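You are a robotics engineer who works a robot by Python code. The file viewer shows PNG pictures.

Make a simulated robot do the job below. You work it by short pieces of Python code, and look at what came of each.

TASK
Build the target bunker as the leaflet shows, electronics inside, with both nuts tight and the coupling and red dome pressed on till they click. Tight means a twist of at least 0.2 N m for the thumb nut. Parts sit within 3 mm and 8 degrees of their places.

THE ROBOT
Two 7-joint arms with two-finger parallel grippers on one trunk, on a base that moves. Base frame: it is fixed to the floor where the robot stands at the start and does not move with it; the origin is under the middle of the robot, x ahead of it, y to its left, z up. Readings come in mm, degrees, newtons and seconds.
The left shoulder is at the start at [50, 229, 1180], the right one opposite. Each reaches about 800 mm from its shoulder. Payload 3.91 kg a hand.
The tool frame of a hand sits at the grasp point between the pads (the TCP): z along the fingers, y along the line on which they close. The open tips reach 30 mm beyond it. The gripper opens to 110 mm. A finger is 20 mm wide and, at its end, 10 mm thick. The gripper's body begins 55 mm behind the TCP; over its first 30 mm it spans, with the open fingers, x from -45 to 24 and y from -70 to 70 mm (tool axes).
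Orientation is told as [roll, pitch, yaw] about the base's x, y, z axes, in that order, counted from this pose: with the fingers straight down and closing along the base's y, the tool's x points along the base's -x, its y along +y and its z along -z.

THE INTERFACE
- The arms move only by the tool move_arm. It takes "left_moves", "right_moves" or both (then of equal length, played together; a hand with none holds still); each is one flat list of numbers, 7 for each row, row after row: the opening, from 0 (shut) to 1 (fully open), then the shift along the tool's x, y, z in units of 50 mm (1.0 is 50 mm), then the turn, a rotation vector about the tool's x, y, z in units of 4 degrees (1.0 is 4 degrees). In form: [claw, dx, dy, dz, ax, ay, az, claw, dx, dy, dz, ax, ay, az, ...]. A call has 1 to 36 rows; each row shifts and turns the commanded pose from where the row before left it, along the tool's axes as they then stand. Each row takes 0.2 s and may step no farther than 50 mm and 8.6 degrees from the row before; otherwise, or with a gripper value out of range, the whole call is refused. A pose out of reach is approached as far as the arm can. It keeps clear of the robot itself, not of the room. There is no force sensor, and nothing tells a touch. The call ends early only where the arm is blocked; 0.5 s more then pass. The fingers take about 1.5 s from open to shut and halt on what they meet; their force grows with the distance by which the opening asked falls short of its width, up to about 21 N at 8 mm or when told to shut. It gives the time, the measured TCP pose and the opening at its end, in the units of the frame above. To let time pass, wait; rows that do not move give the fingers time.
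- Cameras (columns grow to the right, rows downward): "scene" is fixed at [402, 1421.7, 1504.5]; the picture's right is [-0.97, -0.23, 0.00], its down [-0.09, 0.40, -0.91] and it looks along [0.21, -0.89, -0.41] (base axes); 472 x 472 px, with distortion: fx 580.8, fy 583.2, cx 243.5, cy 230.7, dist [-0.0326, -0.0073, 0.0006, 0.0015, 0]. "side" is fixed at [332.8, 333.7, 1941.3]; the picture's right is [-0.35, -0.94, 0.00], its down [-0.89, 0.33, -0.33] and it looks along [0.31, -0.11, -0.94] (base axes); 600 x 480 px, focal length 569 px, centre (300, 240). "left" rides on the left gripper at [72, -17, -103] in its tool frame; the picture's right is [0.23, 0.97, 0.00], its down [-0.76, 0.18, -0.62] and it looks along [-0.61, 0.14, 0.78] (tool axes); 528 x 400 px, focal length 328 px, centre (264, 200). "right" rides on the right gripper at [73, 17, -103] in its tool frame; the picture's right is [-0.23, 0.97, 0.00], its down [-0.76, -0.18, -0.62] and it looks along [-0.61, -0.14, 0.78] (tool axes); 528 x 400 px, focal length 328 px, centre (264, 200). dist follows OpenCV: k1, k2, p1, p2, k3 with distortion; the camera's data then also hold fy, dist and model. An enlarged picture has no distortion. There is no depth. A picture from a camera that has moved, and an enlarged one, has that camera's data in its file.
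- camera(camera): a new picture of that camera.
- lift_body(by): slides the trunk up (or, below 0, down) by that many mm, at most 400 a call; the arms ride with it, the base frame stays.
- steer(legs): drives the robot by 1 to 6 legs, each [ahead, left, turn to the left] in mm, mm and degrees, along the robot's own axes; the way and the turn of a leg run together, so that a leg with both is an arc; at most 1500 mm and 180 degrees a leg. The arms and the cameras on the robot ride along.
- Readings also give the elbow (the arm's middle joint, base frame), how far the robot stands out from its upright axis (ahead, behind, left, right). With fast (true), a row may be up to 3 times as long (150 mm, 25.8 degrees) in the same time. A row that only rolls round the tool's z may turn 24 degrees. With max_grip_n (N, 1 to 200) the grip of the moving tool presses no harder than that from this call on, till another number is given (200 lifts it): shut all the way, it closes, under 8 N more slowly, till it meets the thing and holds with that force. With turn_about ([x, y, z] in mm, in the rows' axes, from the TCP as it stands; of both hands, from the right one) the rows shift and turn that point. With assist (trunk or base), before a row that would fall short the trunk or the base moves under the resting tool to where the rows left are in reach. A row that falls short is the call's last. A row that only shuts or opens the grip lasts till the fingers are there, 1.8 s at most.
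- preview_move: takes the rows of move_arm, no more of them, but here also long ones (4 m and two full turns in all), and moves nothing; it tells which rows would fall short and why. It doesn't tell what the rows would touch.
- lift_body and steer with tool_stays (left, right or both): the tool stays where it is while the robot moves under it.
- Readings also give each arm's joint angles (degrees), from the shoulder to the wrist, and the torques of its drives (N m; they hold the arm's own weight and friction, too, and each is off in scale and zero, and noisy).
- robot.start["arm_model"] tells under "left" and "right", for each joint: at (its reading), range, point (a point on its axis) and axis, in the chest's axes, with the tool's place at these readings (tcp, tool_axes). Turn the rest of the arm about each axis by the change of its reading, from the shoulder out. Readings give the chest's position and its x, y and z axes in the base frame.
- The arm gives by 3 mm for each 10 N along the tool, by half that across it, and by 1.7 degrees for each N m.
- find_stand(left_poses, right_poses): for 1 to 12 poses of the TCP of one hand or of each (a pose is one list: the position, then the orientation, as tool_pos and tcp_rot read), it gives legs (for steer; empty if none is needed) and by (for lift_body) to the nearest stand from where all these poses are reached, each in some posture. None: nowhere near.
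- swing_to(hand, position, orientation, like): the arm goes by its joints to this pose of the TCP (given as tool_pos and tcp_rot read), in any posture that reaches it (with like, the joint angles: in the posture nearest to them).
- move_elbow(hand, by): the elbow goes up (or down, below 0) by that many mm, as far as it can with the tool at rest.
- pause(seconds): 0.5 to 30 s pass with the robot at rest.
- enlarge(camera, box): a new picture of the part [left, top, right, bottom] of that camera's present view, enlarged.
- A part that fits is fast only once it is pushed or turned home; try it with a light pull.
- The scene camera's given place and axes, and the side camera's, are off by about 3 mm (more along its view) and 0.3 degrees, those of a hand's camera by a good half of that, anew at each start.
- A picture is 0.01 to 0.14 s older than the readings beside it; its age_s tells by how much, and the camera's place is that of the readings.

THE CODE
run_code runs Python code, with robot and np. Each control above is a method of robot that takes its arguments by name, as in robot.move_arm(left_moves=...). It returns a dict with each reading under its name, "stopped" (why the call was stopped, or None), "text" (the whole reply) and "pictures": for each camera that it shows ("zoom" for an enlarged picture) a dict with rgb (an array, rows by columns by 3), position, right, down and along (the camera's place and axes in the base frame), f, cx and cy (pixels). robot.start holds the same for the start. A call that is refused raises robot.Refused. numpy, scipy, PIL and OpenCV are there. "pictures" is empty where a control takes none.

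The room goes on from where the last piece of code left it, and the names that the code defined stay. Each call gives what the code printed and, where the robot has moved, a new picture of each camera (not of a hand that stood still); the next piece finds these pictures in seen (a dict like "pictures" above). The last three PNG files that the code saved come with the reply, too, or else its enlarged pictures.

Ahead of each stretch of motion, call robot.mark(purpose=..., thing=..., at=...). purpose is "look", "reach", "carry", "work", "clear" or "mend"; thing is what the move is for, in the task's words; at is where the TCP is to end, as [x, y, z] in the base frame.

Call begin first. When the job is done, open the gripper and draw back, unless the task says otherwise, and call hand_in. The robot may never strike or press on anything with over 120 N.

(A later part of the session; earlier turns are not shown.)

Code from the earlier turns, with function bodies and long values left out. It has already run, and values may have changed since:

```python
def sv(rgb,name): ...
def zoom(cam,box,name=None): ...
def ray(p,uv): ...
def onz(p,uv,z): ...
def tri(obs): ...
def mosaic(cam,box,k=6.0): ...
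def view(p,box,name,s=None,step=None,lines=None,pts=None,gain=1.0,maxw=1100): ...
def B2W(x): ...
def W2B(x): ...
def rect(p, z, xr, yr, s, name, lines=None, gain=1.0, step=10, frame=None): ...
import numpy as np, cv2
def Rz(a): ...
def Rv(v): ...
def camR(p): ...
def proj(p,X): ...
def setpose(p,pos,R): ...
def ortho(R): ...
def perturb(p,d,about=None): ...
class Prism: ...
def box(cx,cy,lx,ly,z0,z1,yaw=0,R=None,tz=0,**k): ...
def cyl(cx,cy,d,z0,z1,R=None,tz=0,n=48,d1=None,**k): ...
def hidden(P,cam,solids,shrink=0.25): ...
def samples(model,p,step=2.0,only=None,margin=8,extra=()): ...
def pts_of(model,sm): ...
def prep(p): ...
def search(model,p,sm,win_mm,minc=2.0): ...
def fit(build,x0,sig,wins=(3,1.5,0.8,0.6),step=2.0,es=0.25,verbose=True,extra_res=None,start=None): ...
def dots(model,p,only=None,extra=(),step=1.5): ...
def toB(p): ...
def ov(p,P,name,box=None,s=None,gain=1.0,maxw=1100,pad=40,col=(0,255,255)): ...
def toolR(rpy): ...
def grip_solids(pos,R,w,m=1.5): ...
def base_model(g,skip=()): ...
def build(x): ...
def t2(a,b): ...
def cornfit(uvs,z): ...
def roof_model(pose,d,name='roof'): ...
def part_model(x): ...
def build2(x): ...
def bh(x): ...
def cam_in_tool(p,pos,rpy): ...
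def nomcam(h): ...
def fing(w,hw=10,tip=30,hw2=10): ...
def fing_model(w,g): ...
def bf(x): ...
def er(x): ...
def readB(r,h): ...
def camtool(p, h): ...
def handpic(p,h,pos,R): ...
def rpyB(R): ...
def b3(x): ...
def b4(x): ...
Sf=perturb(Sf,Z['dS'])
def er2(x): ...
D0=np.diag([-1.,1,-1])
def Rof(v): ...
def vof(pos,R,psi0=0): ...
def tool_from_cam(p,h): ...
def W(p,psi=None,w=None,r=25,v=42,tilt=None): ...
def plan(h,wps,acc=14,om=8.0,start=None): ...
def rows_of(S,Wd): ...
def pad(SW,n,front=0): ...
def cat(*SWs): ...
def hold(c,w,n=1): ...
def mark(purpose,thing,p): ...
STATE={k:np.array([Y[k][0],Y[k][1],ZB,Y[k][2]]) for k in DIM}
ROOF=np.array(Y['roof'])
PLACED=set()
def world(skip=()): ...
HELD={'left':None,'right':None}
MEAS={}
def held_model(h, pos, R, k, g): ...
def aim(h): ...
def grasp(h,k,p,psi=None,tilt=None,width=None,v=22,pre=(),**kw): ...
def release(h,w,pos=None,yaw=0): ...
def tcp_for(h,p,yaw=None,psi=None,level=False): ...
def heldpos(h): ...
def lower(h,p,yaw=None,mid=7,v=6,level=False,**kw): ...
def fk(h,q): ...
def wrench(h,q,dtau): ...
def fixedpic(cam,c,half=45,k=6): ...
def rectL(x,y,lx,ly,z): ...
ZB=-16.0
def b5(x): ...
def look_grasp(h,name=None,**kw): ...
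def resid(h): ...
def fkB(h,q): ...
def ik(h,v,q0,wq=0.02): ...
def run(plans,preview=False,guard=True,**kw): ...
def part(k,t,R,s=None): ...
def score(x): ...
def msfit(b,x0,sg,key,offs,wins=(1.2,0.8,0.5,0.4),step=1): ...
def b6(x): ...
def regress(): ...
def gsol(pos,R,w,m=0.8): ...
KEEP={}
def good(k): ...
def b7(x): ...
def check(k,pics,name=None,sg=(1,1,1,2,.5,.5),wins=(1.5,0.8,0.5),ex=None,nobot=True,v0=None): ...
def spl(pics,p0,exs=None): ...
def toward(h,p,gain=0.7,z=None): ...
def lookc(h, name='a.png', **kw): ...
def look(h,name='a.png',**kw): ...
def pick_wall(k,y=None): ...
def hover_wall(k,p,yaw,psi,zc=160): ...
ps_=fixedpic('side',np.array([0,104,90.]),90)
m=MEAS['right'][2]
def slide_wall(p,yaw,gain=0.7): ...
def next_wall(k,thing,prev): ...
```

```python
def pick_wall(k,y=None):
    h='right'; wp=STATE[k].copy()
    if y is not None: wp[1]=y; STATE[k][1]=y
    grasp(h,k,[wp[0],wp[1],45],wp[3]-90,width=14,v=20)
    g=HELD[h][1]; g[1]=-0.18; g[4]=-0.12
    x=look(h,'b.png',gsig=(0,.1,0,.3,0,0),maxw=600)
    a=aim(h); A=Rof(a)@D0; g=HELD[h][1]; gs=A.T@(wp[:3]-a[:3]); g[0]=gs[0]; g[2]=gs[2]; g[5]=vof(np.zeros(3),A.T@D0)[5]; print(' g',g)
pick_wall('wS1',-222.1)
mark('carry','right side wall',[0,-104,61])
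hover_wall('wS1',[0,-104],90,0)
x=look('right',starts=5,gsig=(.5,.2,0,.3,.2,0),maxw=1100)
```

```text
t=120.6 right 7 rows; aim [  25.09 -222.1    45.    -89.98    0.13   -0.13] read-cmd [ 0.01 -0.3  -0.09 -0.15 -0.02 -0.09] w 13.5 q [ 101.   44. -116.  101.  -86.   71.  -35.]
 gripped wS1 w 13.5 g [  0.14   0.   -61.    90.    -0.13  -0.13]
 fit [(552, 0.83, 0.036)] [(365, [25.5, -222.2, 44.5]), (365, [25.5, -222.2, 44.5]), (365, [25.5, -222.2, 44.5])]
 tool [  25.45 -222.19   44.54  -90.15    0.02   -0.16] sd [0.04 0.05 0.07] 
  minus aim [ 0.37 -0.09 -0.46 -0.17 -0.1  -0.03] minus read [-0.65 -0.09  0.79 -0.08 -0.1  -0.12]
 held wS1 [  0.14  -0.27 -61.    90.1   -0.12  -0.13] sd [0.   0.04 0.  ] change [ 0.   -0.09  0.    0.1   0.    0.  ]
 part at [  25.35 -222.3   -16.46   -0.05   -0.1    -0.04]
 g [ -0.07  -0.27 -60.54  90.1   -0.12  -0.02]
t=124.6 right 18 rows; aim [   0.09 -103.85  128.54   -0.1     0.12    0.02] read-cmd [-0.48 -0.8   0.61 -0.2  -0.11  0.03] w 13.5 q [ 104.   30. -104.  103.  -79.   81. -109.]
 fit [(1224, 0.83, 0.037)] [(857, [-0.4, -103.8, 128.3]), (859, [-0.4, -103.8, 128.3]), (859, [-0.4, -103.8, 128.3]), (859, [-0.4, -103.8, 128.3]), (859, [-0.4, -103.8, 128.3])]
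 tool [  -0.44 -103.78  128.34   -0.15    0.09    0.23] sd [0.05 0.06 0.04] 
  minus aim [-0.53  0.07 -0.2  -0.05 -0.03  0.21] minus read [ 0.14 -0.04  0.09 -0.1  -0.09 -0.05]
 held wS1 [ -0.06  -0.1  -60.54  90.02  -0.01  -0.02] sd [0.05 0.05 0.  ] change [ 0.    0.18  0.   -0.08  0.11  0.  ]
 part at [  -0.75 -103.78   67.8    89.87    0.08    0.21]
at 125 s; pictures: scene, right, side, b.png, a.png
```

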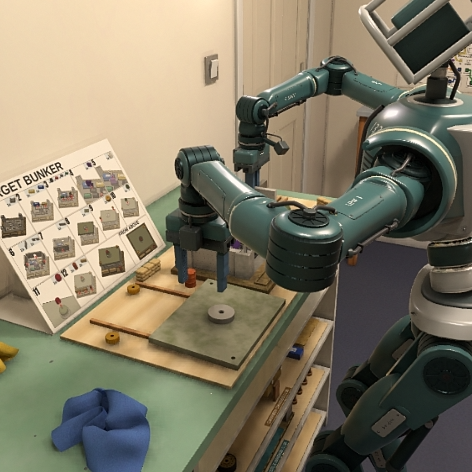

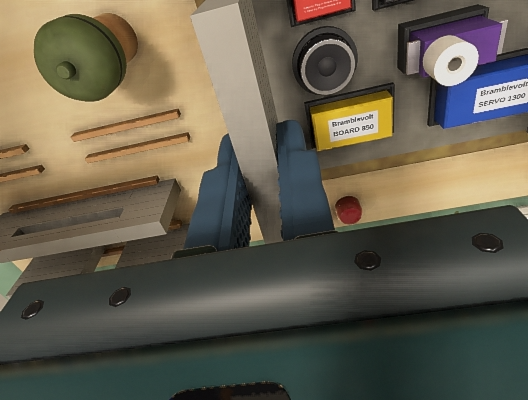

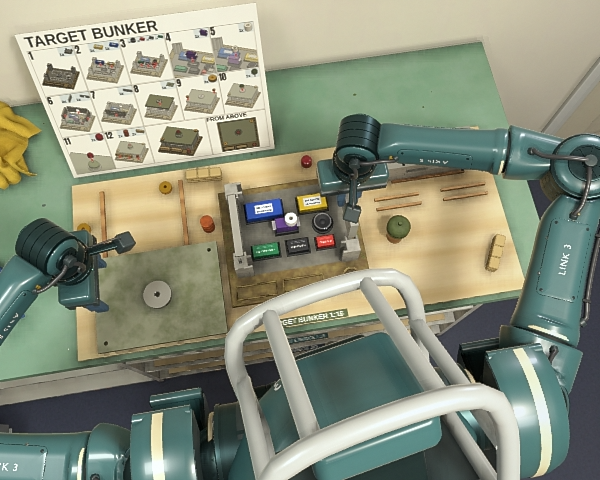

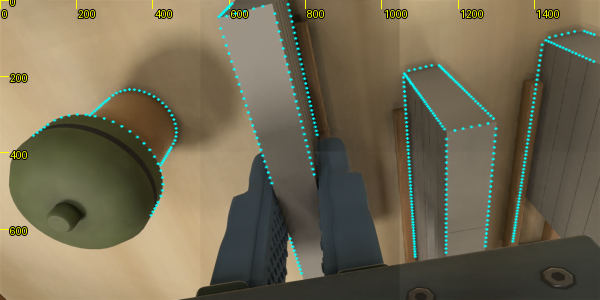

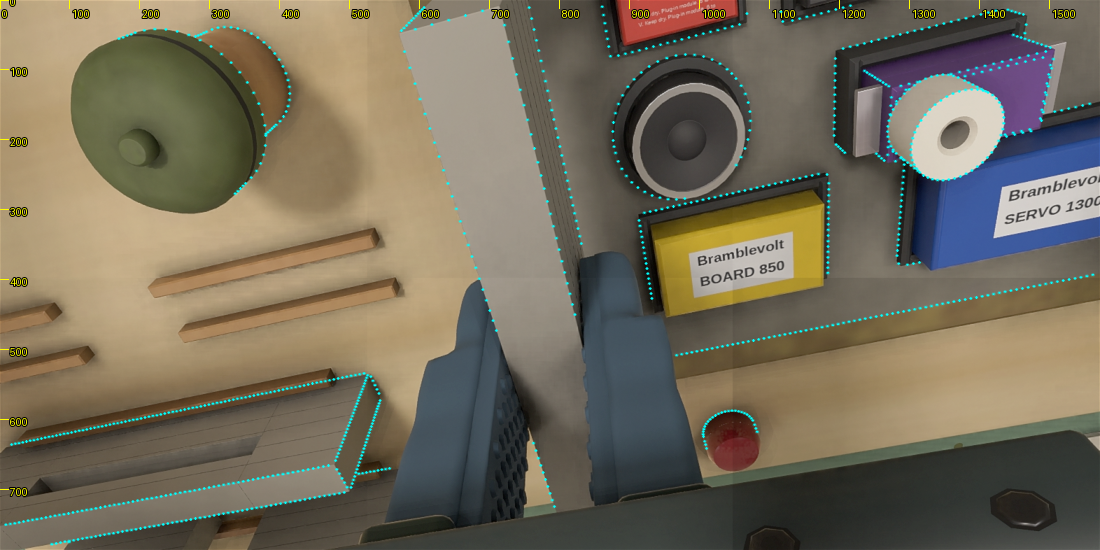

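```python
slide_wall([0,-104],90)
x=lookc('right',gsig=(.3,.2,.5,.3,.2,.3),maxw=900)
```

```text
t=126.9 right 10 rows; aim [  -0.13 -103.85   59.74   -0.02    0.01    0.02] read-cmd [ 0.58 -2.    0.81  0.17  0.07  0.14] w 13.5 q [  97.   29. -108.  102.  -86.   75. -109.]
 fit [(762, 0.93, 0.023)] [(523, [0.8, -104.2, 60.3]), (608, [0.7, -103.9, 60.6]), (523, [0.8, -104.2, 60.3]), (608, [0.7, -103.9, 60.6]), (611, [0.7, -103.9, 60.6])]
 tool [   0.66 -103.85   60.56    0.28    0.04    0.13] sd [0.03 0.03 0.04] 
  minus aim [ 0.8  -0.    0.36  0.3   0.03  0.1 ] minus read [-0.73  0.72  0.31 -0.12 -0.12 -0.08]
 held wS1 [ -0.03  -0.13 -60.76  90.03  -0.    -0.05] sd [0.2  0.06 0.33] change [ 0.03 -0.03 -0.22  0.    0.01 -0.02]
 part at [   0.5  -103.93   -0.19   90.3     0.04    0.08]
  give [ 0.8  -0.    0.83] turn [0.3  0.03 0.1 ] -> about 3 N
at 127 s; pictures: scene, right, side, a.png
```

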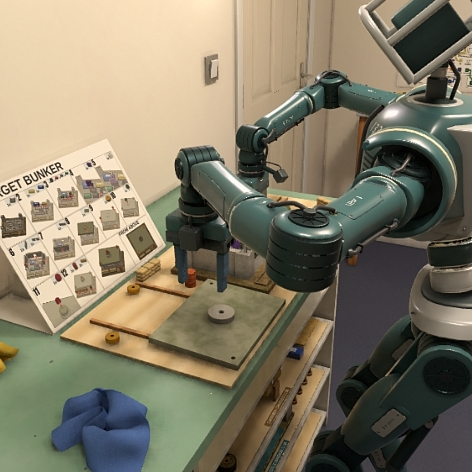

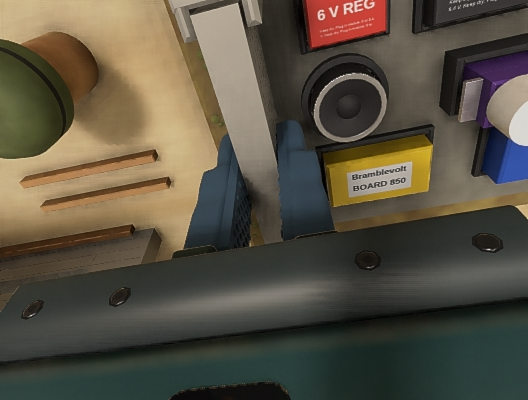

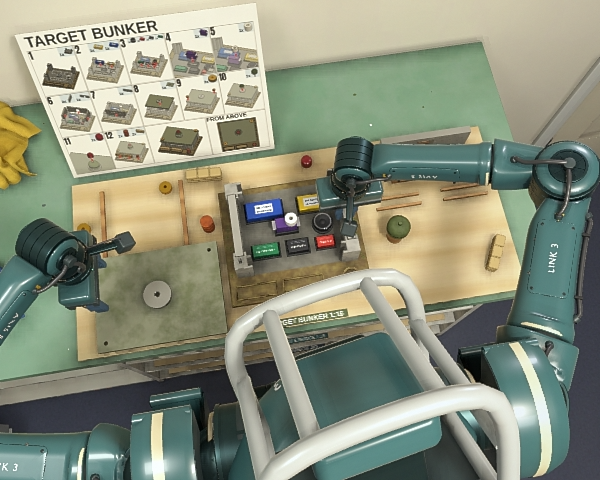

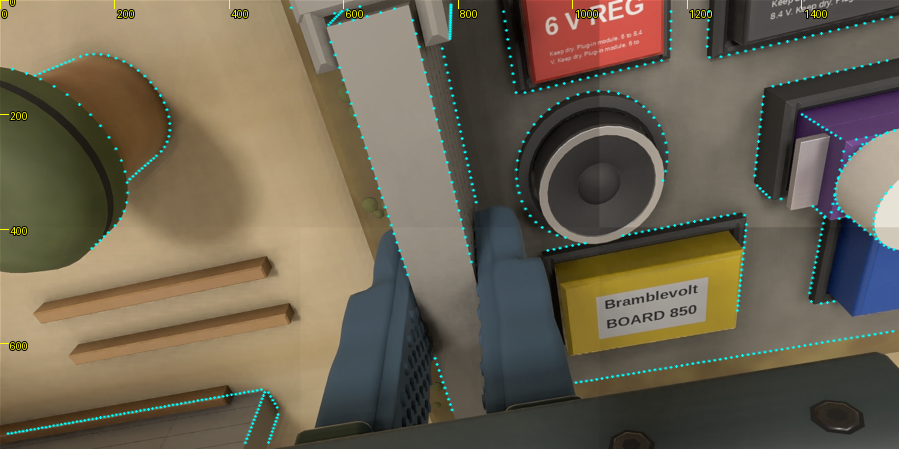

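```python
x=next_wall('wRear','rear wall','right side wall')
```

```text
t=127.5 right 1 rows; aim [  -0.13 -103.85   59.74   -0.02    0.01    0.02] read-cmd [ 0.46 -1.92  0.81  0.17  0.07  0.04] w 25.8 q [  97.   29. -108.  102.  -86.   75. -109.]
t=131.4 right 16 rows; aim [ 135.08 -295.14   92.    -90.      0.      0.  ] read-cmd [ 0.97  0.73 -1.45 -0.26  0.18  0.06] w 25.8 q [ 100.   38. -111.   68.  -77.   79.  -62.]
 fit [(497, 0.79, 0.012)] [(330, [136.1, -293.9, 94.3]), (328, [136.1, -294.0, 94.3]), (351, [135.9, -293.0, 92.9])]
 tool [ 135.9  -293.     92.93  -89.98    0.35   -0.01] sd [0.16 0.7  0.27] 
  minus aim [ 0.82  2.13  0.93  0.02  0.35 -0.01] minus read [-0.54  1.29  1.37 -0.03  0.05 -0.02]
  wRear [ 135.42 -295.14  -16.     -0.01] change [ 0.34 -0.    0.   -0.04]
at 131 s; pictures: scene, right, side, a.png
```

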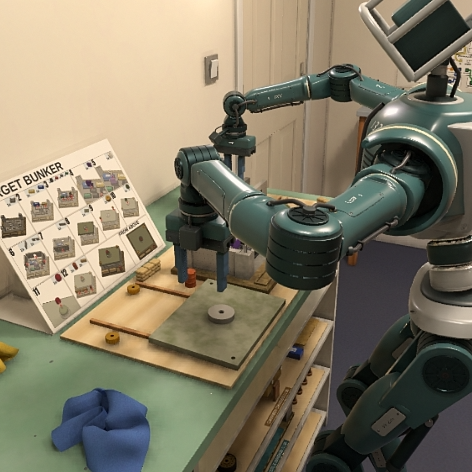

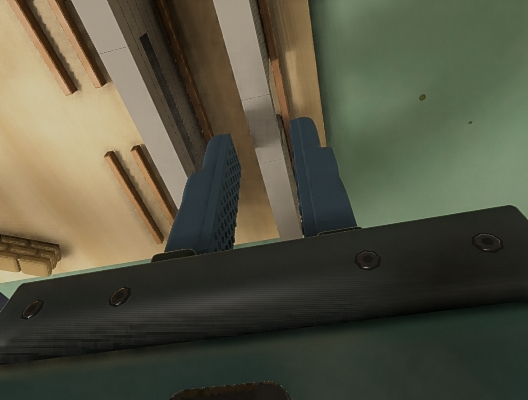

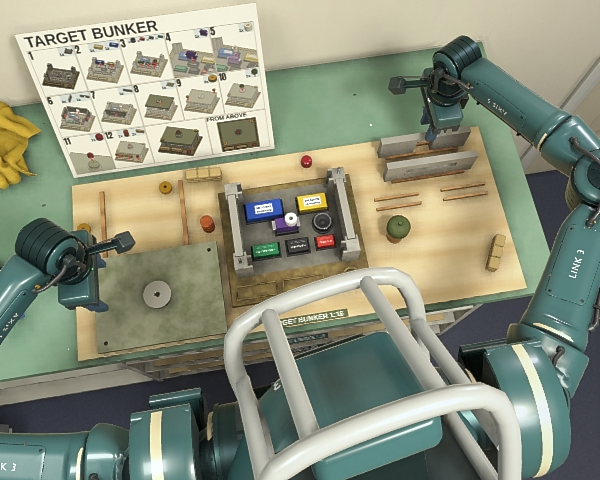

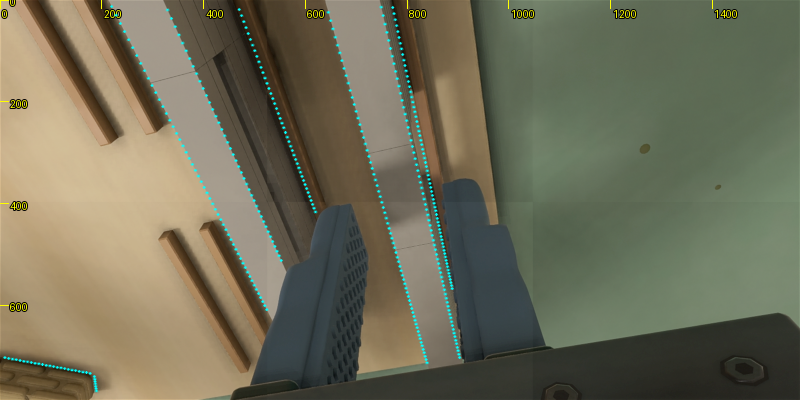

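```python
for u in [(2144,158),(2250,143),(2082,319),(2390.5,274)]: print(onz(Sf,u,43.9))
SEAM={'wRear':17.,'wFront':52.}
ps_=fixedpic('side',np.array([50,-290,-10.]),160)
RAILS={}
for n,(cx,cy,L) in dict(s1=(25,-222,92.),s2=(25,-360,92.),f=(80,-295,150.),r=(135,-295,150.)).items():
    for s in (1,-1): RAILS['rail_%s%d'%(n,s)]=np.array([cx+11*s,cy,5.,L,6.])
def railm(x): return {k:box(x[k][0],x[k][1],x[k][2],x[k][3],ZB,ZB+x[k][4],use='sil') for k in RAILS}
Wm=world(); xx,pp,m,ex=MEAS['right']
def b8(x):
    m={**Wm,**railm(x)}; return [(m,ps_,lambda k:k[:4]=='rail',ex)]
x=fit(b8,RAILS,{k:[1,2,.7,3,.01] for k in RAILS},wins=(4,3,2,1.2,.8,.5),step=1)
for k in RAILS: print(k,x[k])
ov(ps_,dots(b8(x)[0][0],ps_,lambda k:k[:4]=='rail',ex),'a.png',maxw=1000)
```

```text
[ 135.34 -277.11   43.9 ]
[ 135.14 -313.3    43.9 ]
[  80.5  -243.52   43.9 ]
[  80.17 -347.31   43.9 ]
fit (n,inlier,med): [(1378, 0.99, 0.018)]
rail_s11 [  35.59 -221.28    4.94   94.      6.  ]
rail_s1-1 [  12.3  -221.81    0.41   92.84    6.  ]
rail_s21 [  35.61 -360.27    5.03   92.21    6.  ]
rail_s2-1 [  15.95 -361.56    2.25   94.69    6.  ]
rail_f1 [  91. -295.    5.  150.    6.]
rail_f-1 [  69.69 -294.82    5.08  153.22    6.  ]
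rail_r1 [ 146. -295.    5.  150.    6.]
rail_r-1 [ 124.75 -295.14    5.21  152.81    6.  ]
at 131 s; pictures: a.png
```

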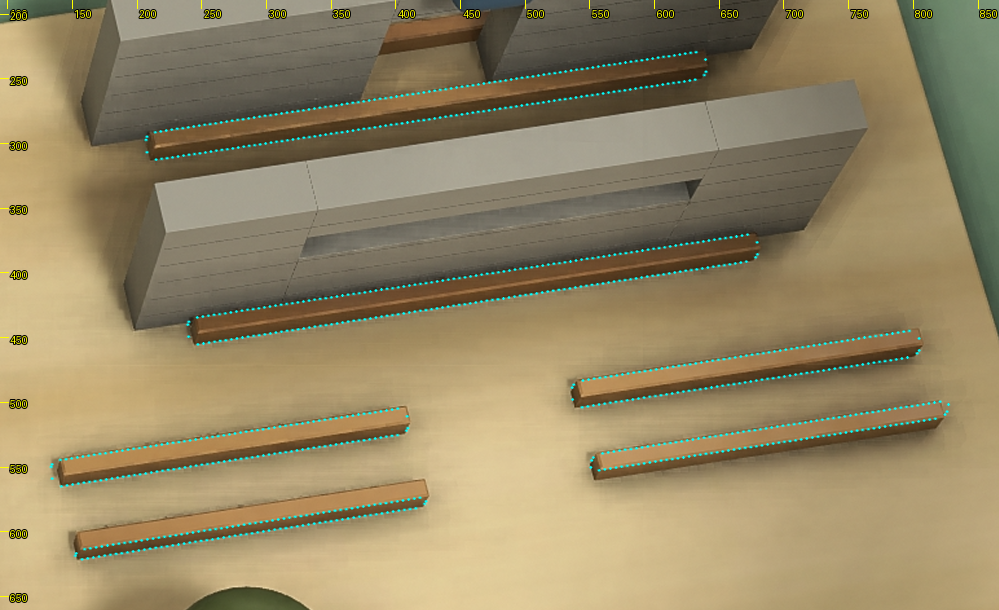

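```python
SEAM={'wRear':18.1,'wFront':51.95}
for n,(cx,cy,L) in dict(s1=(25.1,-222.1,92.4),s2=(25.15,-360.25,92.4),f=(80.1,-295.15,152.4),r=(135.1,-295.15,152.4)).items():
    for s in (1,-1): RAILS['rail_%s%d'%(n,s)]=np.array([cx+10.42*s,cy,5.,L,6.])
_world0=world
def world(skip=()):
    m=_world0(skip); m.update(railm(RAILS))
    m['rail_L1']=box(61,368.1,163,7,ZB,-8,use='sil',wt=0.5); m['rail_L2']=box(61,207.9,163,7,ZB,-8,use='sil',wt=0.5)
    return m
_part2=part
def part(k,t,R,s=None):
    m=_part2(k,t,R,s)
    if k in SEAM:
        for sg_ in (1,-1):
            q=t+R@np.array([0,sg_*SEAM[k],0]); m[k+'_seam%d'%sg_]=box(q[0],q[1],13.5,0.16,59.9,59.97,R=R,tz=q[2],use='top',occ=False,wt=3,dark=0)
    return m
STATE['wRear']=np.array([135.08,-295.15,ZB,0.0])
x=look('right',reuse=True,starts=5,maxw=900); resid('right')
```

```text
fit [(1053, 0.79, 0.064)] [(637, [135.3, -294.6, 91.8]), (638, [135.3, -294.6, 91.8]), (642, [135.3, -294.3, 91.9]), (642, [135.3, -294.5, 91.8]), (643, [135.3, -294.5, 91.8])]
 tool [ 135.34 -294.52   91.85  -89.95    0.35   -0.07] sd [0.03 0.05 0.05] 
  minus aim [-0.56 -1.51 -1.08  0.03  0.01 -0.06] minus read [-1.1  -0.22  0.3   0.    0.05 -0.08]
wRear 265 236 [-0.    0.04  0.13]; wRear_seam1 14 14 [-0.02  0.08  0.17]; wRear_seam-1 14 14 [-0.02  0.07  0.16]; wFront 125 125 [-0.04  0.05  0.11]; wFront_seam1 14 14 [-0.13 -0.1  -0.06]; sbR 42 42 [-0.09  0.02  0.26]; rail_s11 64 63 [-0.22 -0.13 -0.03]; rail_s1-1 70 46 [-0.44  0.04  0.08]; rail_s21 88 72 [-0.59 -0.1  -0.01]; rail_s2-1 122 76 [-0.6   0.    0.04]; rail_f1 111 107 [-0.1   0.11  0.2 ]; rail_r1 124 117 [-0.04  0.01  0.54];
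at 131 s; pictures: a.png
```

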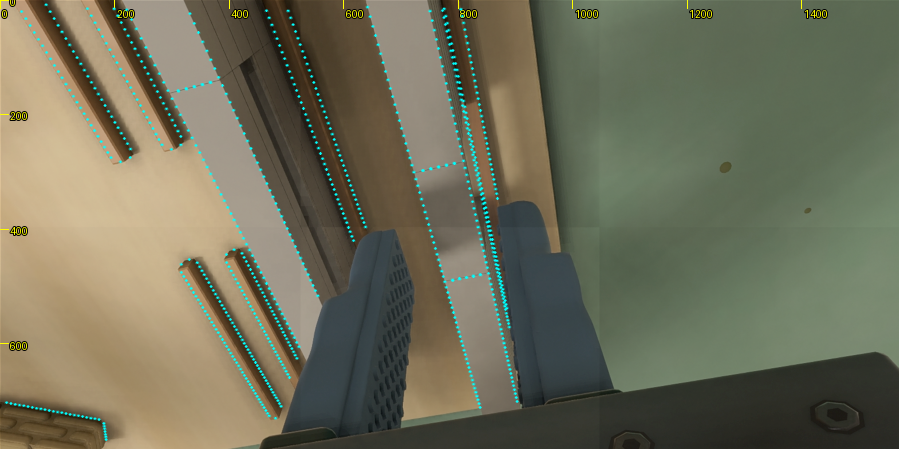

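```python
pick_wall('wRear')
mark('carry','rear wall',[74,0,61])
hover_wall('wRear',[74,0],0,-90)
x=look('right',starts=5,gsig=(.4,.2,0,.3,.2,0),maxw=1100)
ps_=fixedpic('side',np.array([74,0,95.]),120); m=MEAS['right'][2]; ov(ps_,dots(m,ps_,lambda k:k=='wRear' or k[:4]=='post',MEAS['right'][3]),'c.png',box=[0,0,*ps_['rgb'].shape[1::-1]],maxw=800)
```

```text
t=133.4 right 7 rows; aim [ 135.08 -295.15   45.    -90.      0.35   -0.07] read-cmd [ 0.79 -0.56 -0.1  -0.2   0.08  0.06] w 13.9 q [  95.   38. -112.   67.  -79.   74.  -62.]
 gripped wRear w 13.9 g [  0.38   0.   -61.    90.    -0.07  -0.35]
 fit [(612, 0.8, 0.043)] [(386, [135.2, -296.8, 45.2]), (387, [135.2, -296.8, 45.2]), (386, [135.3, -296.5, 45.2])]
 tool [ 135.25 -296.83   45.15  -90.05    0.28   -0.08] sd [0.04 0.06 0.06] 
  minus aim [ 0.17 -1.68  0.15 -0.05 -0.07 -0.01] minus read [-0.5  -0.36 -0.07 -0.17  0.04 -0.11]
 held wRear [  0.38  -0.09 -61.    90.1   -0.12  -0.35] sd [0.   0.04 0.  ] change [0.   0.09 0.   0.1  0.   0.  ]
 part at [ 135.23 -296.91  -15.85    0.05   -0.07    0.04]
 g [ -1.38  -0.09 -61.16  90.1   -0.12  -0.28]
t=136.8 right 15 rows; aim [ 73.96  -1.68 129.15 -90.1    0.28  -0.12] read-cmd [-0.69 -0.96  0.7  -0.15  0.08  0.11] w 13.9 q [ 103.    6. -106.   70.  -73.   81.  -28.]
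 fit [(1118, 0.86, 0.05)] [(792, [74.6, -0.9, 129.8]), (792, [74.6, -0.9, 129.8]), (787, [74.6, -0.9, 129.8]), (786, [74.6, -0.9, 129.8]), (789, [74.6, -0.9, 129.8])]
 tool [ 74.57  -0.93 129.77 -90.05   0.24   0.07] sd [0.05 0.07 0.07] 
  minus aim [ 0.61  0.75  0.61  0.05 -0.04  0.19] minus read [ 1.09  0.41  0.25 -0.08  0.01  0.06]
 held wRear [ -1.27  -0.36 -61.16  90.14  -0.36  -0.28] sd [0.04 0.06 0.  ] change [ 0.11 -0.27  0.    0.04 -0.24  0.  ]
 part at [74.14  0.6  68.61  0.09 -0.04  0.43]
at 137 s; pictures: scene, right, side, b.png, a.png, c.png
```

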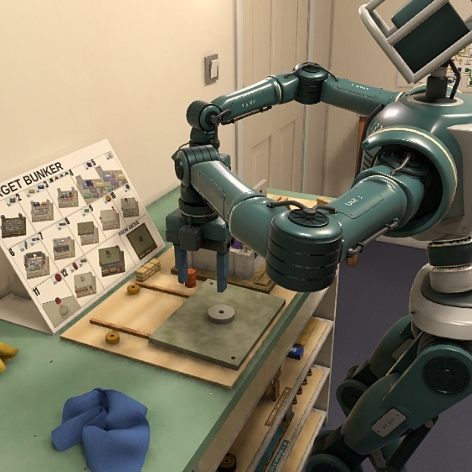

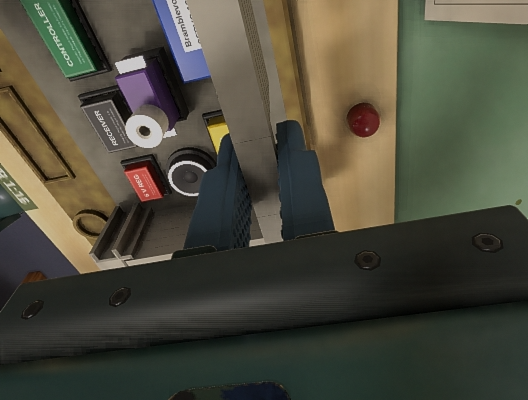

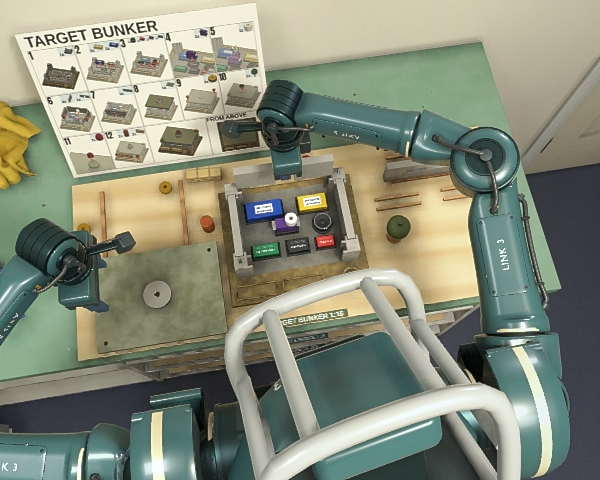

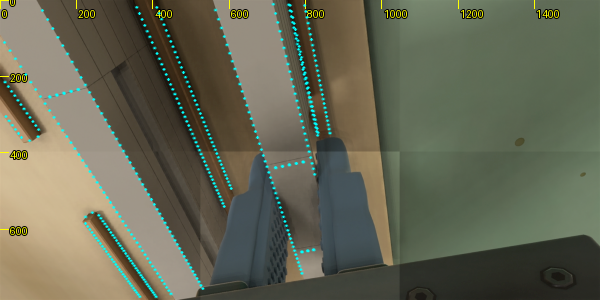

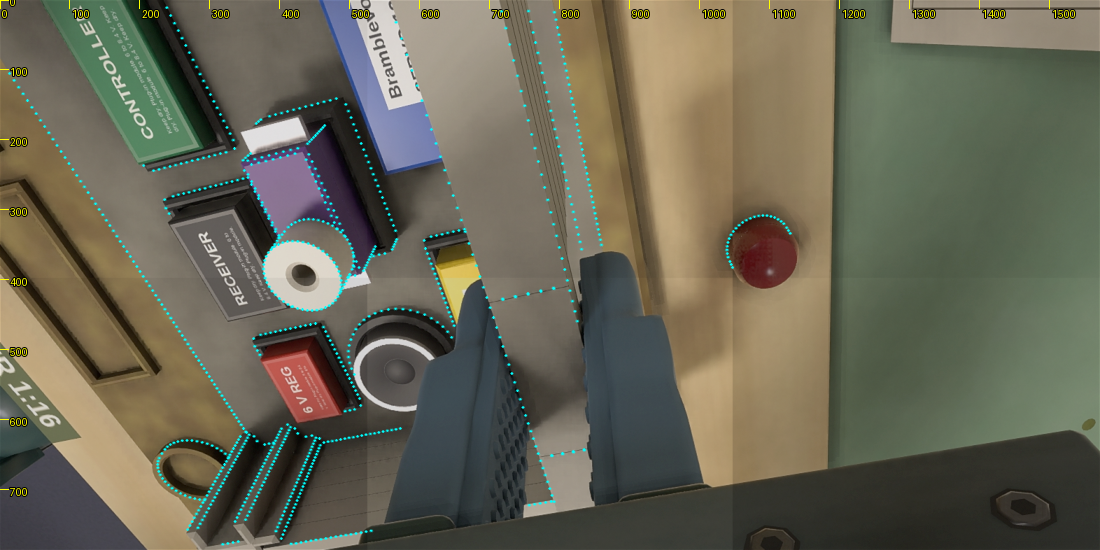

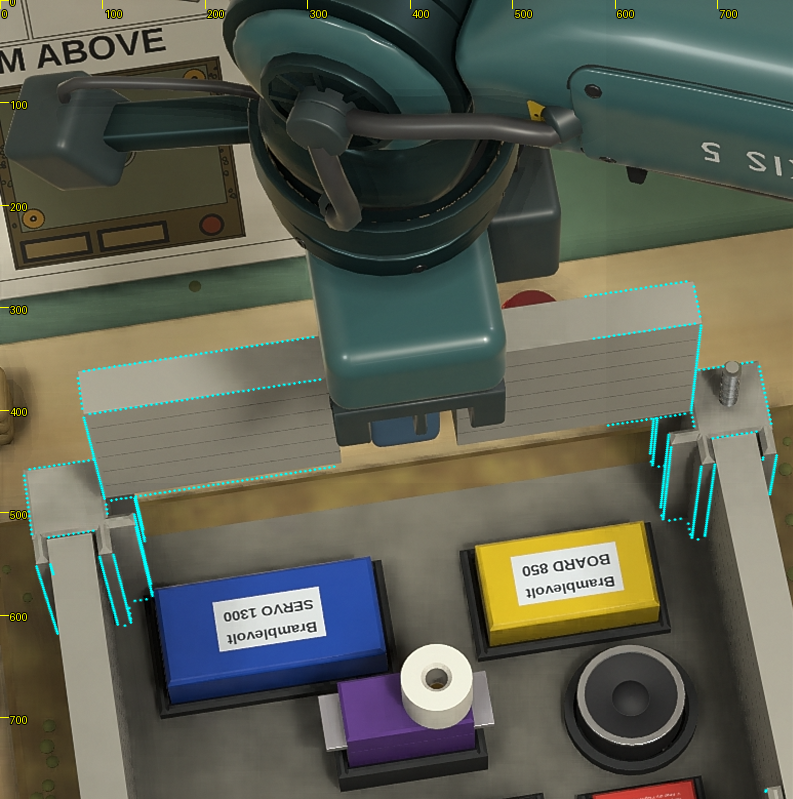

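```python
g=HELD['right'][1]; g[1]=-0.22; g[4]=-0.22
slide_wall([74,0],0)
x=lookc('right',gsig=(.3,.2,.5,.3,.2,.3),maxw=900)
```

```text
t=138.9 right 10 rows; aim [ 74.07  -1.39  60.36 -90.14   0.28  -0.22] read-cmd [ 0.19 -0.32  0.51 -0.06  0.04  0.39] w 13.9 q [  97.    5. -110.   70.  -76.   74.  -28.]
 fit [(670, 0.95, 0.042)] [(521, [73.9, -0.8, 61.1]), (522, [73.9, -0.8, 61.1]), (516, [73.9, -0.8, 61.1]), (518, [73.9, -0.8, 61.1]), (518, [73.9, -0.8, 61.1])]
 tool [ 73.91  -0.8   61.08 -90.     0.22   0.12] sd [0.04 0.06 0.06] 
  minus aim [-0.16  0.59  1.18  0.14 -0.06  0.34] minus read [-0.25  0.14  0.46 -0.04 -0.01  0.08]
 held wRear [ -0.96  -0.35 -61.6   90.01  -0.25  -0.11] sd [0.22 0.06 0.18] change [ 0.31 -0.13 -0.44 -0.13 -0.03  0.18]
 part at [73.43  0.4  -0.52  0.02  0.12  0.36]
  give [-0.16  0.59  0.73] turn [ 0.14 -0.06  0.34] -> about 2 N
at 139 s; pictures: scene, right, side, a.png
```

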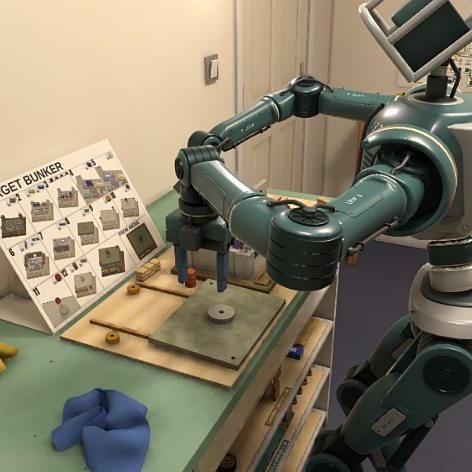

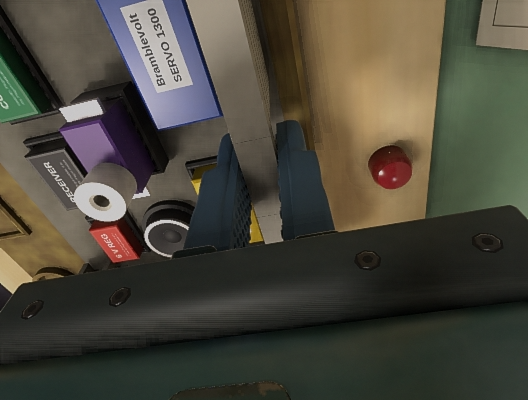

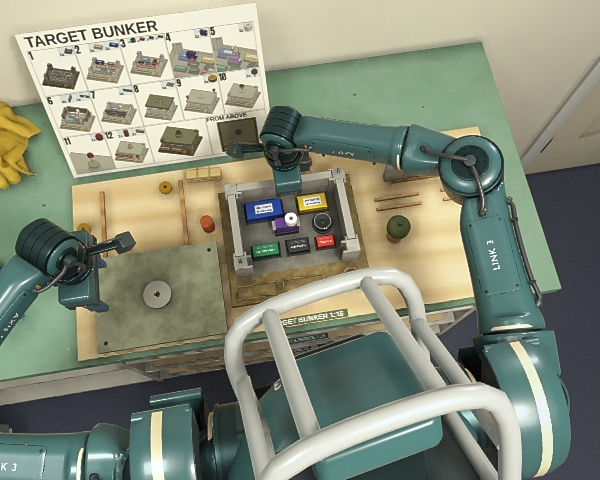

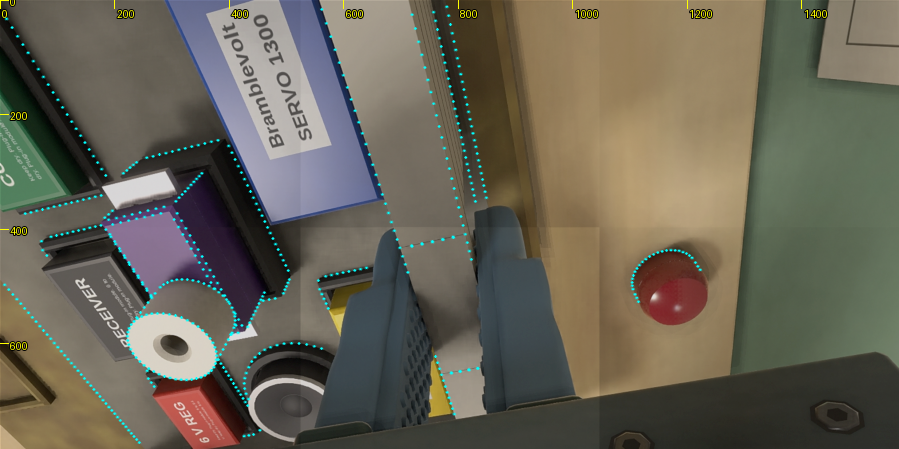

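```python
def next_wall(k,thing,prev):
    h='right'; hp=heldpos(h); mark('clear',prev,aim(h)[:3]+[0,0,65])
    run({h:release(h,26,pos=[hp[0],hp[1],0])})
    a=aim(h); wp=STATE[k].copy(); mark('reach',thing,[wp[0],wp[1],45])
    run({h:plan(h,[W([a[0],a[1],132],r=(30,40)),W([wp[0],wp[1],132],-90,r=(45,25),tilt=[0,0]),W([wp[0],wp[1],92],v=25)])})
    return look(h,starts=5,maxw=800)
x=next_wall('wFront','front wall','rear wall')
```

```text
t=139.6 right 1 rows; aim [ 74.07  -1.39  60.36 -90.14   0.28  -0.22] read-cmd [ 0.45  0.44  0.91 -0.06  0.04  0.29] w 25.6 q [  97.    5. -110.   70.  -77.   74.  -28.]
t=142.7 right 13 rows; aim [  80.12 -295.16   92.    -90.      0.      0.  ] read-cmd [-0.69  0.04  0.26 -0.    0.03 -0.23] w 25.6 q [ 104.   47. -113.   87.  -80.   77.  -53.]
 fit [(965, 0.86, 0.067)] [(584, [79.8, -295.8, 91.4]), (566, [79.8, -296.0, 91.3]), (580, [79.8, -295.9, 91.4]), (584, [79.8, -295.9, 91.4]), (589, [79.8, -295.8, 91.4])]
 tool [  79.78 -295.79   91.44  -89.93   -0.06   -0.28] sd [0.03 0.05 0.05] 
  minus aim [-0.34 -0.63 -0.56  0.07 -0.06 -0.28] minus read [ 0.23 -0.54 -0.29 -0.13 -0.01 -0.02]
at 143 s; pictures: scene, right, side, a.png
```

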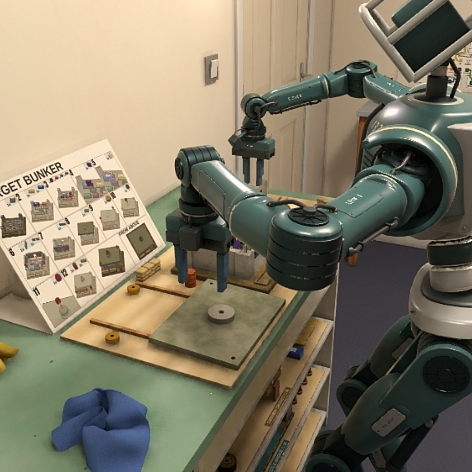

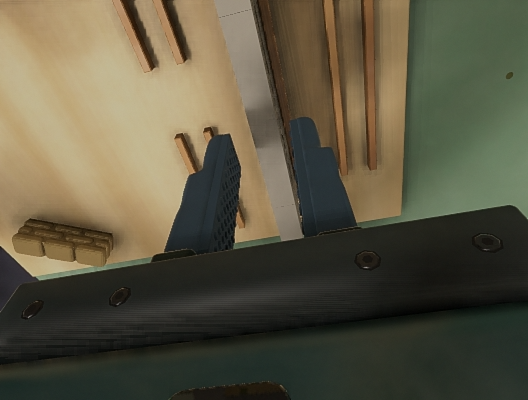

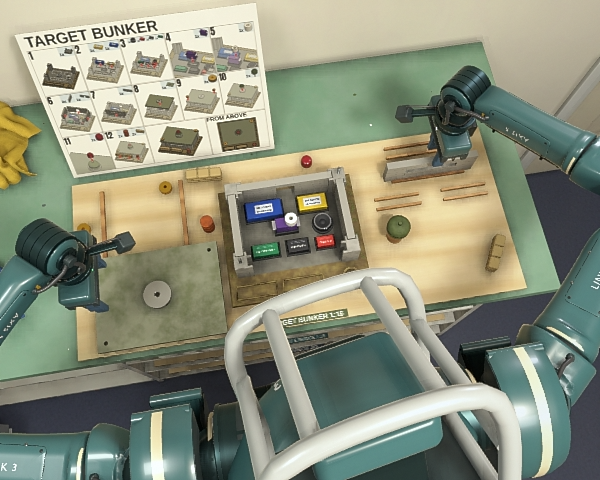

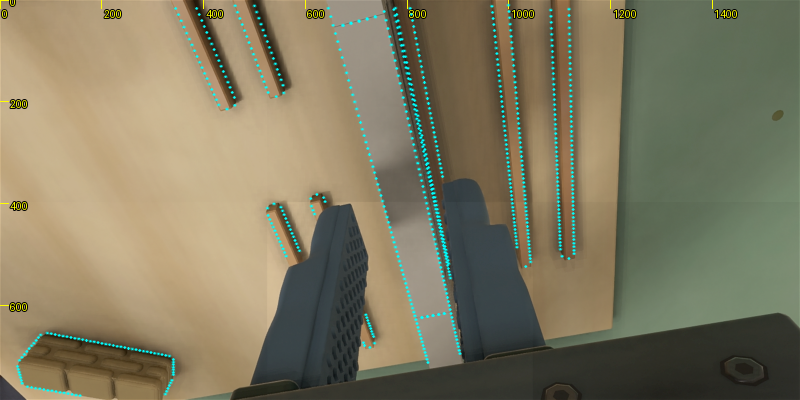

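```python
pick_wall('wFront')
mark('carry','front wall',[-74,0,61])
hover_wall('wFront',[-74,0],0,-90)
x=look('right',starts=5,gsig=(.4,.2,0,.3,.2,0),maxw=1100)
ps_=fixedpic('side',np.array([-74,0,95.]),120); m=MEAS['right'][2]; ov(ps_,dots(m,ps_,lambda k:k=='wFront' or k[:4]=='post',MEAS['right'][3]),'c.png',box=[0,0,*ps_['rgb'].shape[1::-1]],maxw=800)
```

```text
t=144.5 right 7 rows; aim [  80.12 -295.16   45.    -89.99   -0.06   -0.28] read-cmd [ 0.3  -0.64  0.7   0.06  0.03 -0.13] w 13.6 q [  98.   46. -114.   86.  -83.   72.  -53.]
 gripped wFront w 13.6 g [ -0.07   0.   -61.    90.    -0.28   0.06]
 fit [(693, 0.81, 0.089)] [(358, [80.0, -294.4, 44.1]), (360, [80.0, -294.4, 44.1]), (360, [80.0, -294.4, 44.1])]
 tool [  79.99 -294.41   44.1   -89.84    0.04   -0.33] sd [0.09 0.13 0.05] 
  minus aim [-0.13  0.75 -0.9   0.15  0.11 -0.05] minus read [-0.22  0.04 -1.25 -0.    0.13 -0.09]
 held wFront [ -0.07  -0.11 -61.    89.99  -0.12   0.06] sd [0.   0.03 0.  ] change [ 0.    0.07  0.   -0.01  0.    0.  ]
 part at [  80.23 -294.3   -16.89    0.15    0.11   -0.21]
 g [  0.8   -0.11 -60.1   89.99  -0.12  -0.04]
t=148.0 right 15 rows; aim [-74.02   0.75 128.1  -89.99   0.04  -0.12] read-cmd [-0.85 -0.41 -0.1   0.01  0.13  0.16] w 13.5 q [ 110.   12. -106.  106.  -74.   74.   -1.]
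 fit [(1055, 0.78, 0.058)] [(597, [-75.0, 1.0, 129.3]), (595, [-75.0, 1.0, 129.3]), (606, [-75.0, 1.0, 129.3]), (607, [-75.0, 1.0, 129.3]), (607, [-75.0, 1.0, 129.3])]
 tool [-75.03   1.01 129.25 -90.04  -0.03   0.29] sd [0.07 0.08 0.09] 
  minus aim [-1.02  0.26  1.15 -0.05 -0.07  0.41] minus read [-0.06  0.57  0.96 -0.11 -0.06  0.  ]
 held wFront [  0.46  -0.04 -60.1   90.05  -0.2   -0.04] sd [0.04 0.05 0.  ] change [-0.34  0.07  0.    0.06 -0.08  0.  ]
 part at [-75.38   0.52  69.15   0.01  -0.07   0.49]
at 148 s; pictures: scene, right, side, b.png, a.png, c.png
```

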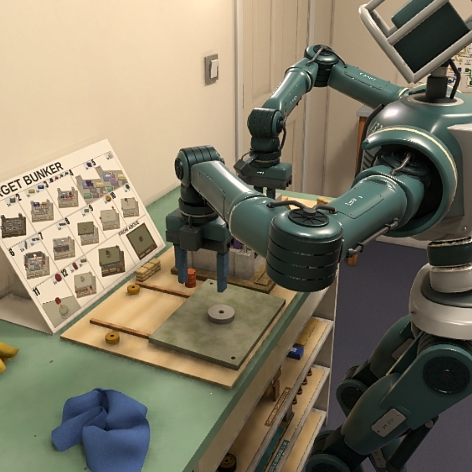

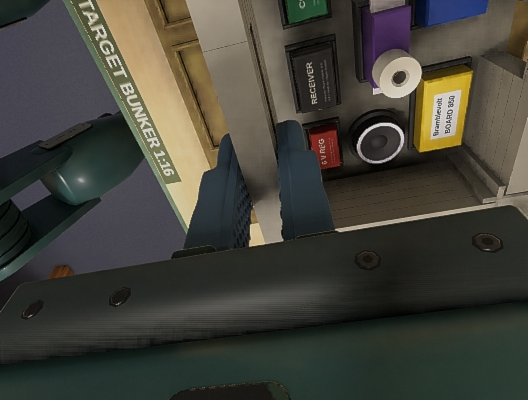

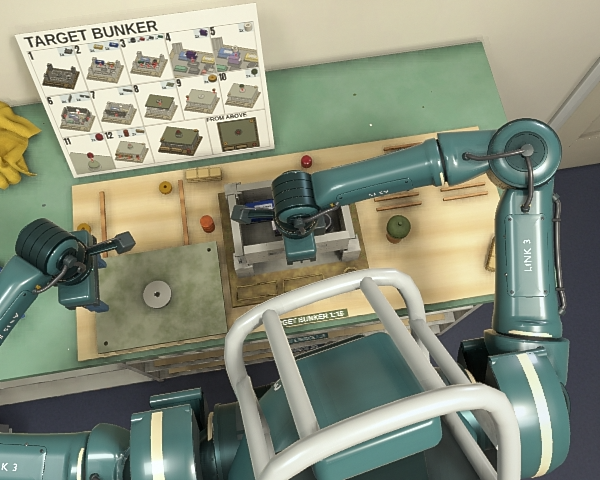

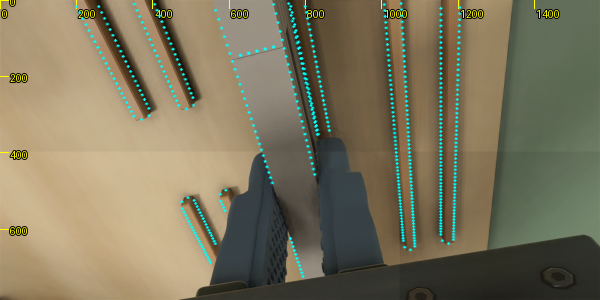

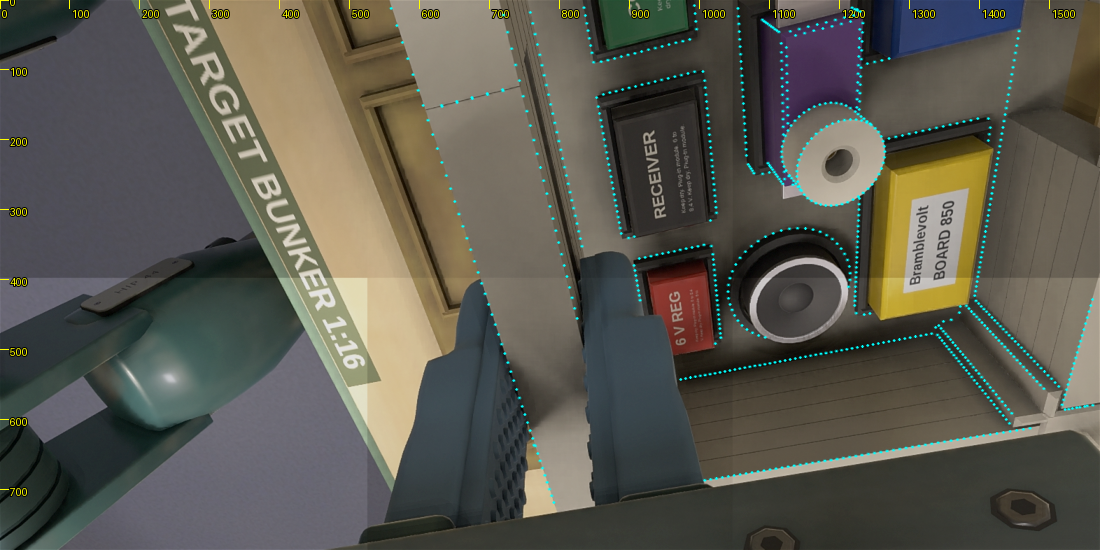

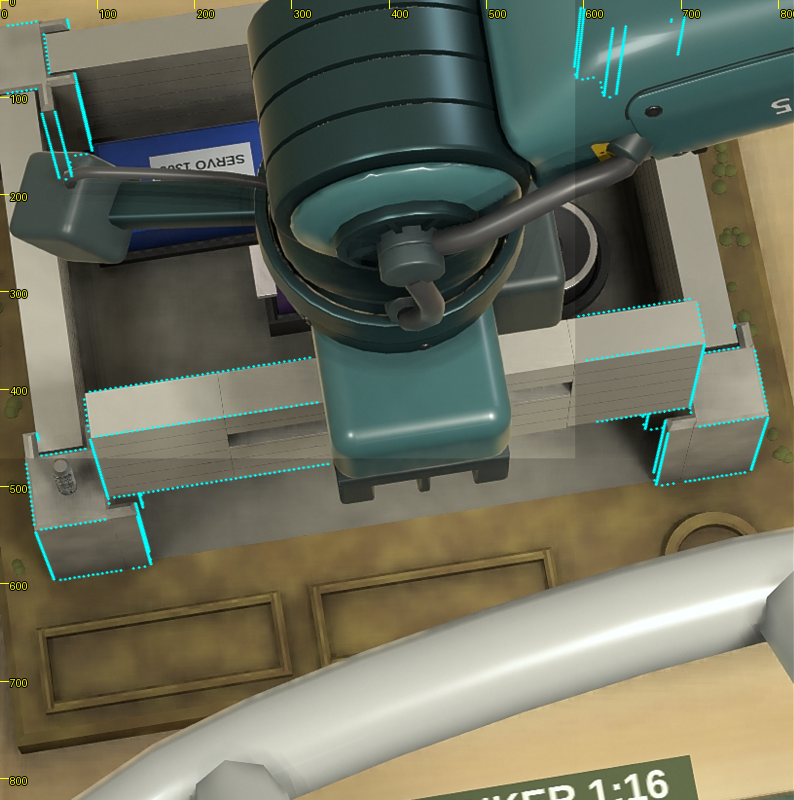

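```python
g=HELD['right'][1]; g[2]=-60.6; g[0]=0.55
slide_wall([-74,0],0,gain=0.8)
x=lookc('right',gsig=(.3,.2,.5,.3,.2,.3),maxw=900)
```

```text
t=150.2 right 10 rows; aim [-74.45   0.59  59.8  -90.05   0.04  -0.2 ] read-cmd [ 0.05  0.79  0.55  0.22 -0.04  0.15] w 13.5 q [ 104.   10. -112.  106.  -82.   68.    2.]
 fit [(630, 0.88, 0.034)] [(492, [-73.8, 0.7, 61.1]), (492, [-73.8, 0.7, 61.1]), (491, [-73.8, 0.7, 61.1]), (492, [-73.8, 0.7, 61.1]), (491, [-73.8, 0.7, 61.1])]
 tool [-73.83   0.73  61.08 -89.97  -0.11  -0.15] sd [0.05 0.06 0.1 ] 
  minus aim [ 0.62  0.14  1.38  0.08 -0.15  0.06] minus read [ 0.19  0.29  0.23 -0.13  0.    0.03]
 held wFront [  0.62  -0.14 -61.11  90.02  -0.09  -0.1 ] sd [0.22 0.06 0.34] change [ 0.07 -0.1  -0.51 -0.03  0.12 -0.05]
 part at [-73.81  -0.01  -0.03   0.05  -0.2   -0.06]
  give [0.62 0.14 1.28] turn [ 0.08 -0.15  0.06] -> about 4 N
at 150 s; pictures: scene, right, side, a.png
```

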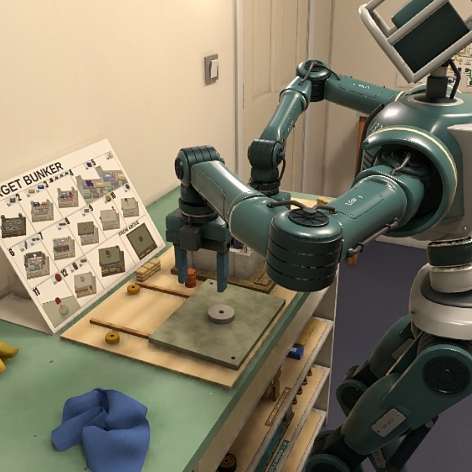

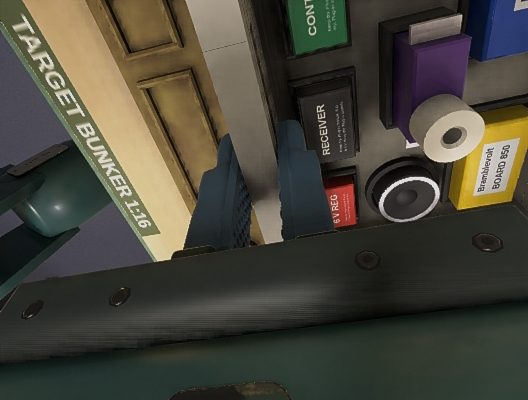

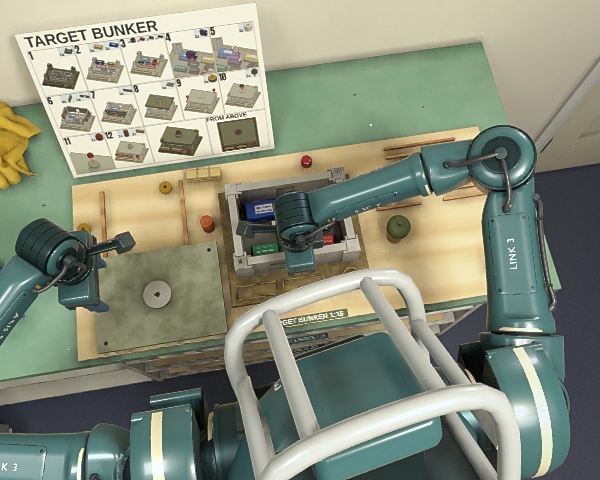

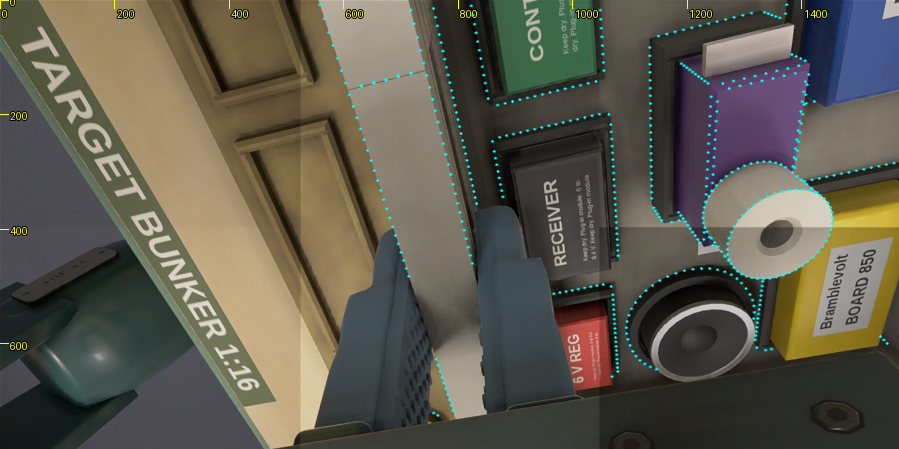

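```python
KEEP['front']=MEAS['right']
hp=heldpos('right'); mark('clear','front wall',aim('right')[:3]+[0,0,65])
run({'right':release('right',26,pos=[hp[0],hp[1],0])})
a=aim('right'); RN=Rv([ROOF[3],-ROOF[4],0])@[0,0,1]; RT=[ROOF[3],-ROOF[4]]
PR=plan('right',[W([a[0],a[1],135],r=(30,40)),W([-45,-330,140],-90,w=58,tilt=[0,0])])
PL=plan('left',[W(ROOF[:3]+RN*110,90,tilt=RT,r=(40,30)),W(ROOF[:3]+RN*60,v=25)])
PL=pad(PL,len(PL[1])+4,front=4)
mark('reach','roof',ROOF[:3]+RN*34.5)
run({'right':PR,'left':PL})
x=look('left',starts=5,maxw=900)
ps_=fixedpic('side',np.array([-10,0,30.]),150); m=world(); ov(ps_,dots(m,ps_,lambda k:k.split('_')[0] in PLACED,step=2.5),'b.png',box=[0,0,*ps_['rgb'].shape[1::-1]],maxw=1100)
```

```text
t=150.8 right 1 rows; aim [-74.45   0.59  59.8  -90.05   0.04  -0.2 ] read-cmd [-0.12  0.05  0.25  0.22 -0.04  0.15] w 25.6 q [ 104.   10. -112.  106.  -82.   68.    2.]
t=153.8 right 13 rows; aim [ -45. -330.  140.  -90.    0.    0.] read-cmd [-0.62 -1.07 -1.05  0.16  0.1  -0.05] w 57.7 q [ 118.   70. -116.  116.  -82.   86.  -46.]
t=153.8 left 13 rows; aim [-97.37 268.87  59.58  90.    -0.05  -2.59] read-cmd [-0.38  0.24  1.14  0.09 -0.2   0.03] w 65.8 q [  99.   73. -110.  130.  -98.   78.  -32.]
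 fit [(252, 0.98, 0.04)] [(148, [-98.0, 270.0, 57.2]), (202, [-98.2, 268.9, 59.4]), (202, [-98.2, 268.9, 59.4]), (202, [-98.2, 268.9, 59.4]), (202, [-98.2, 268.9, 59.4])]
 tool [-98.19 268.94  59.37  89.95  -0.1   -2.52] sd [0.07 0.07 0.05] 
  minus aim [-0.83  0.07 -0.22 -0.05 -0.05  0.07] minus read [-0.3  -0.19 -0.56  0.07  0.13 -0.03]
at 154 s; pictures: scene, right, left, side, a.png, b.png
```

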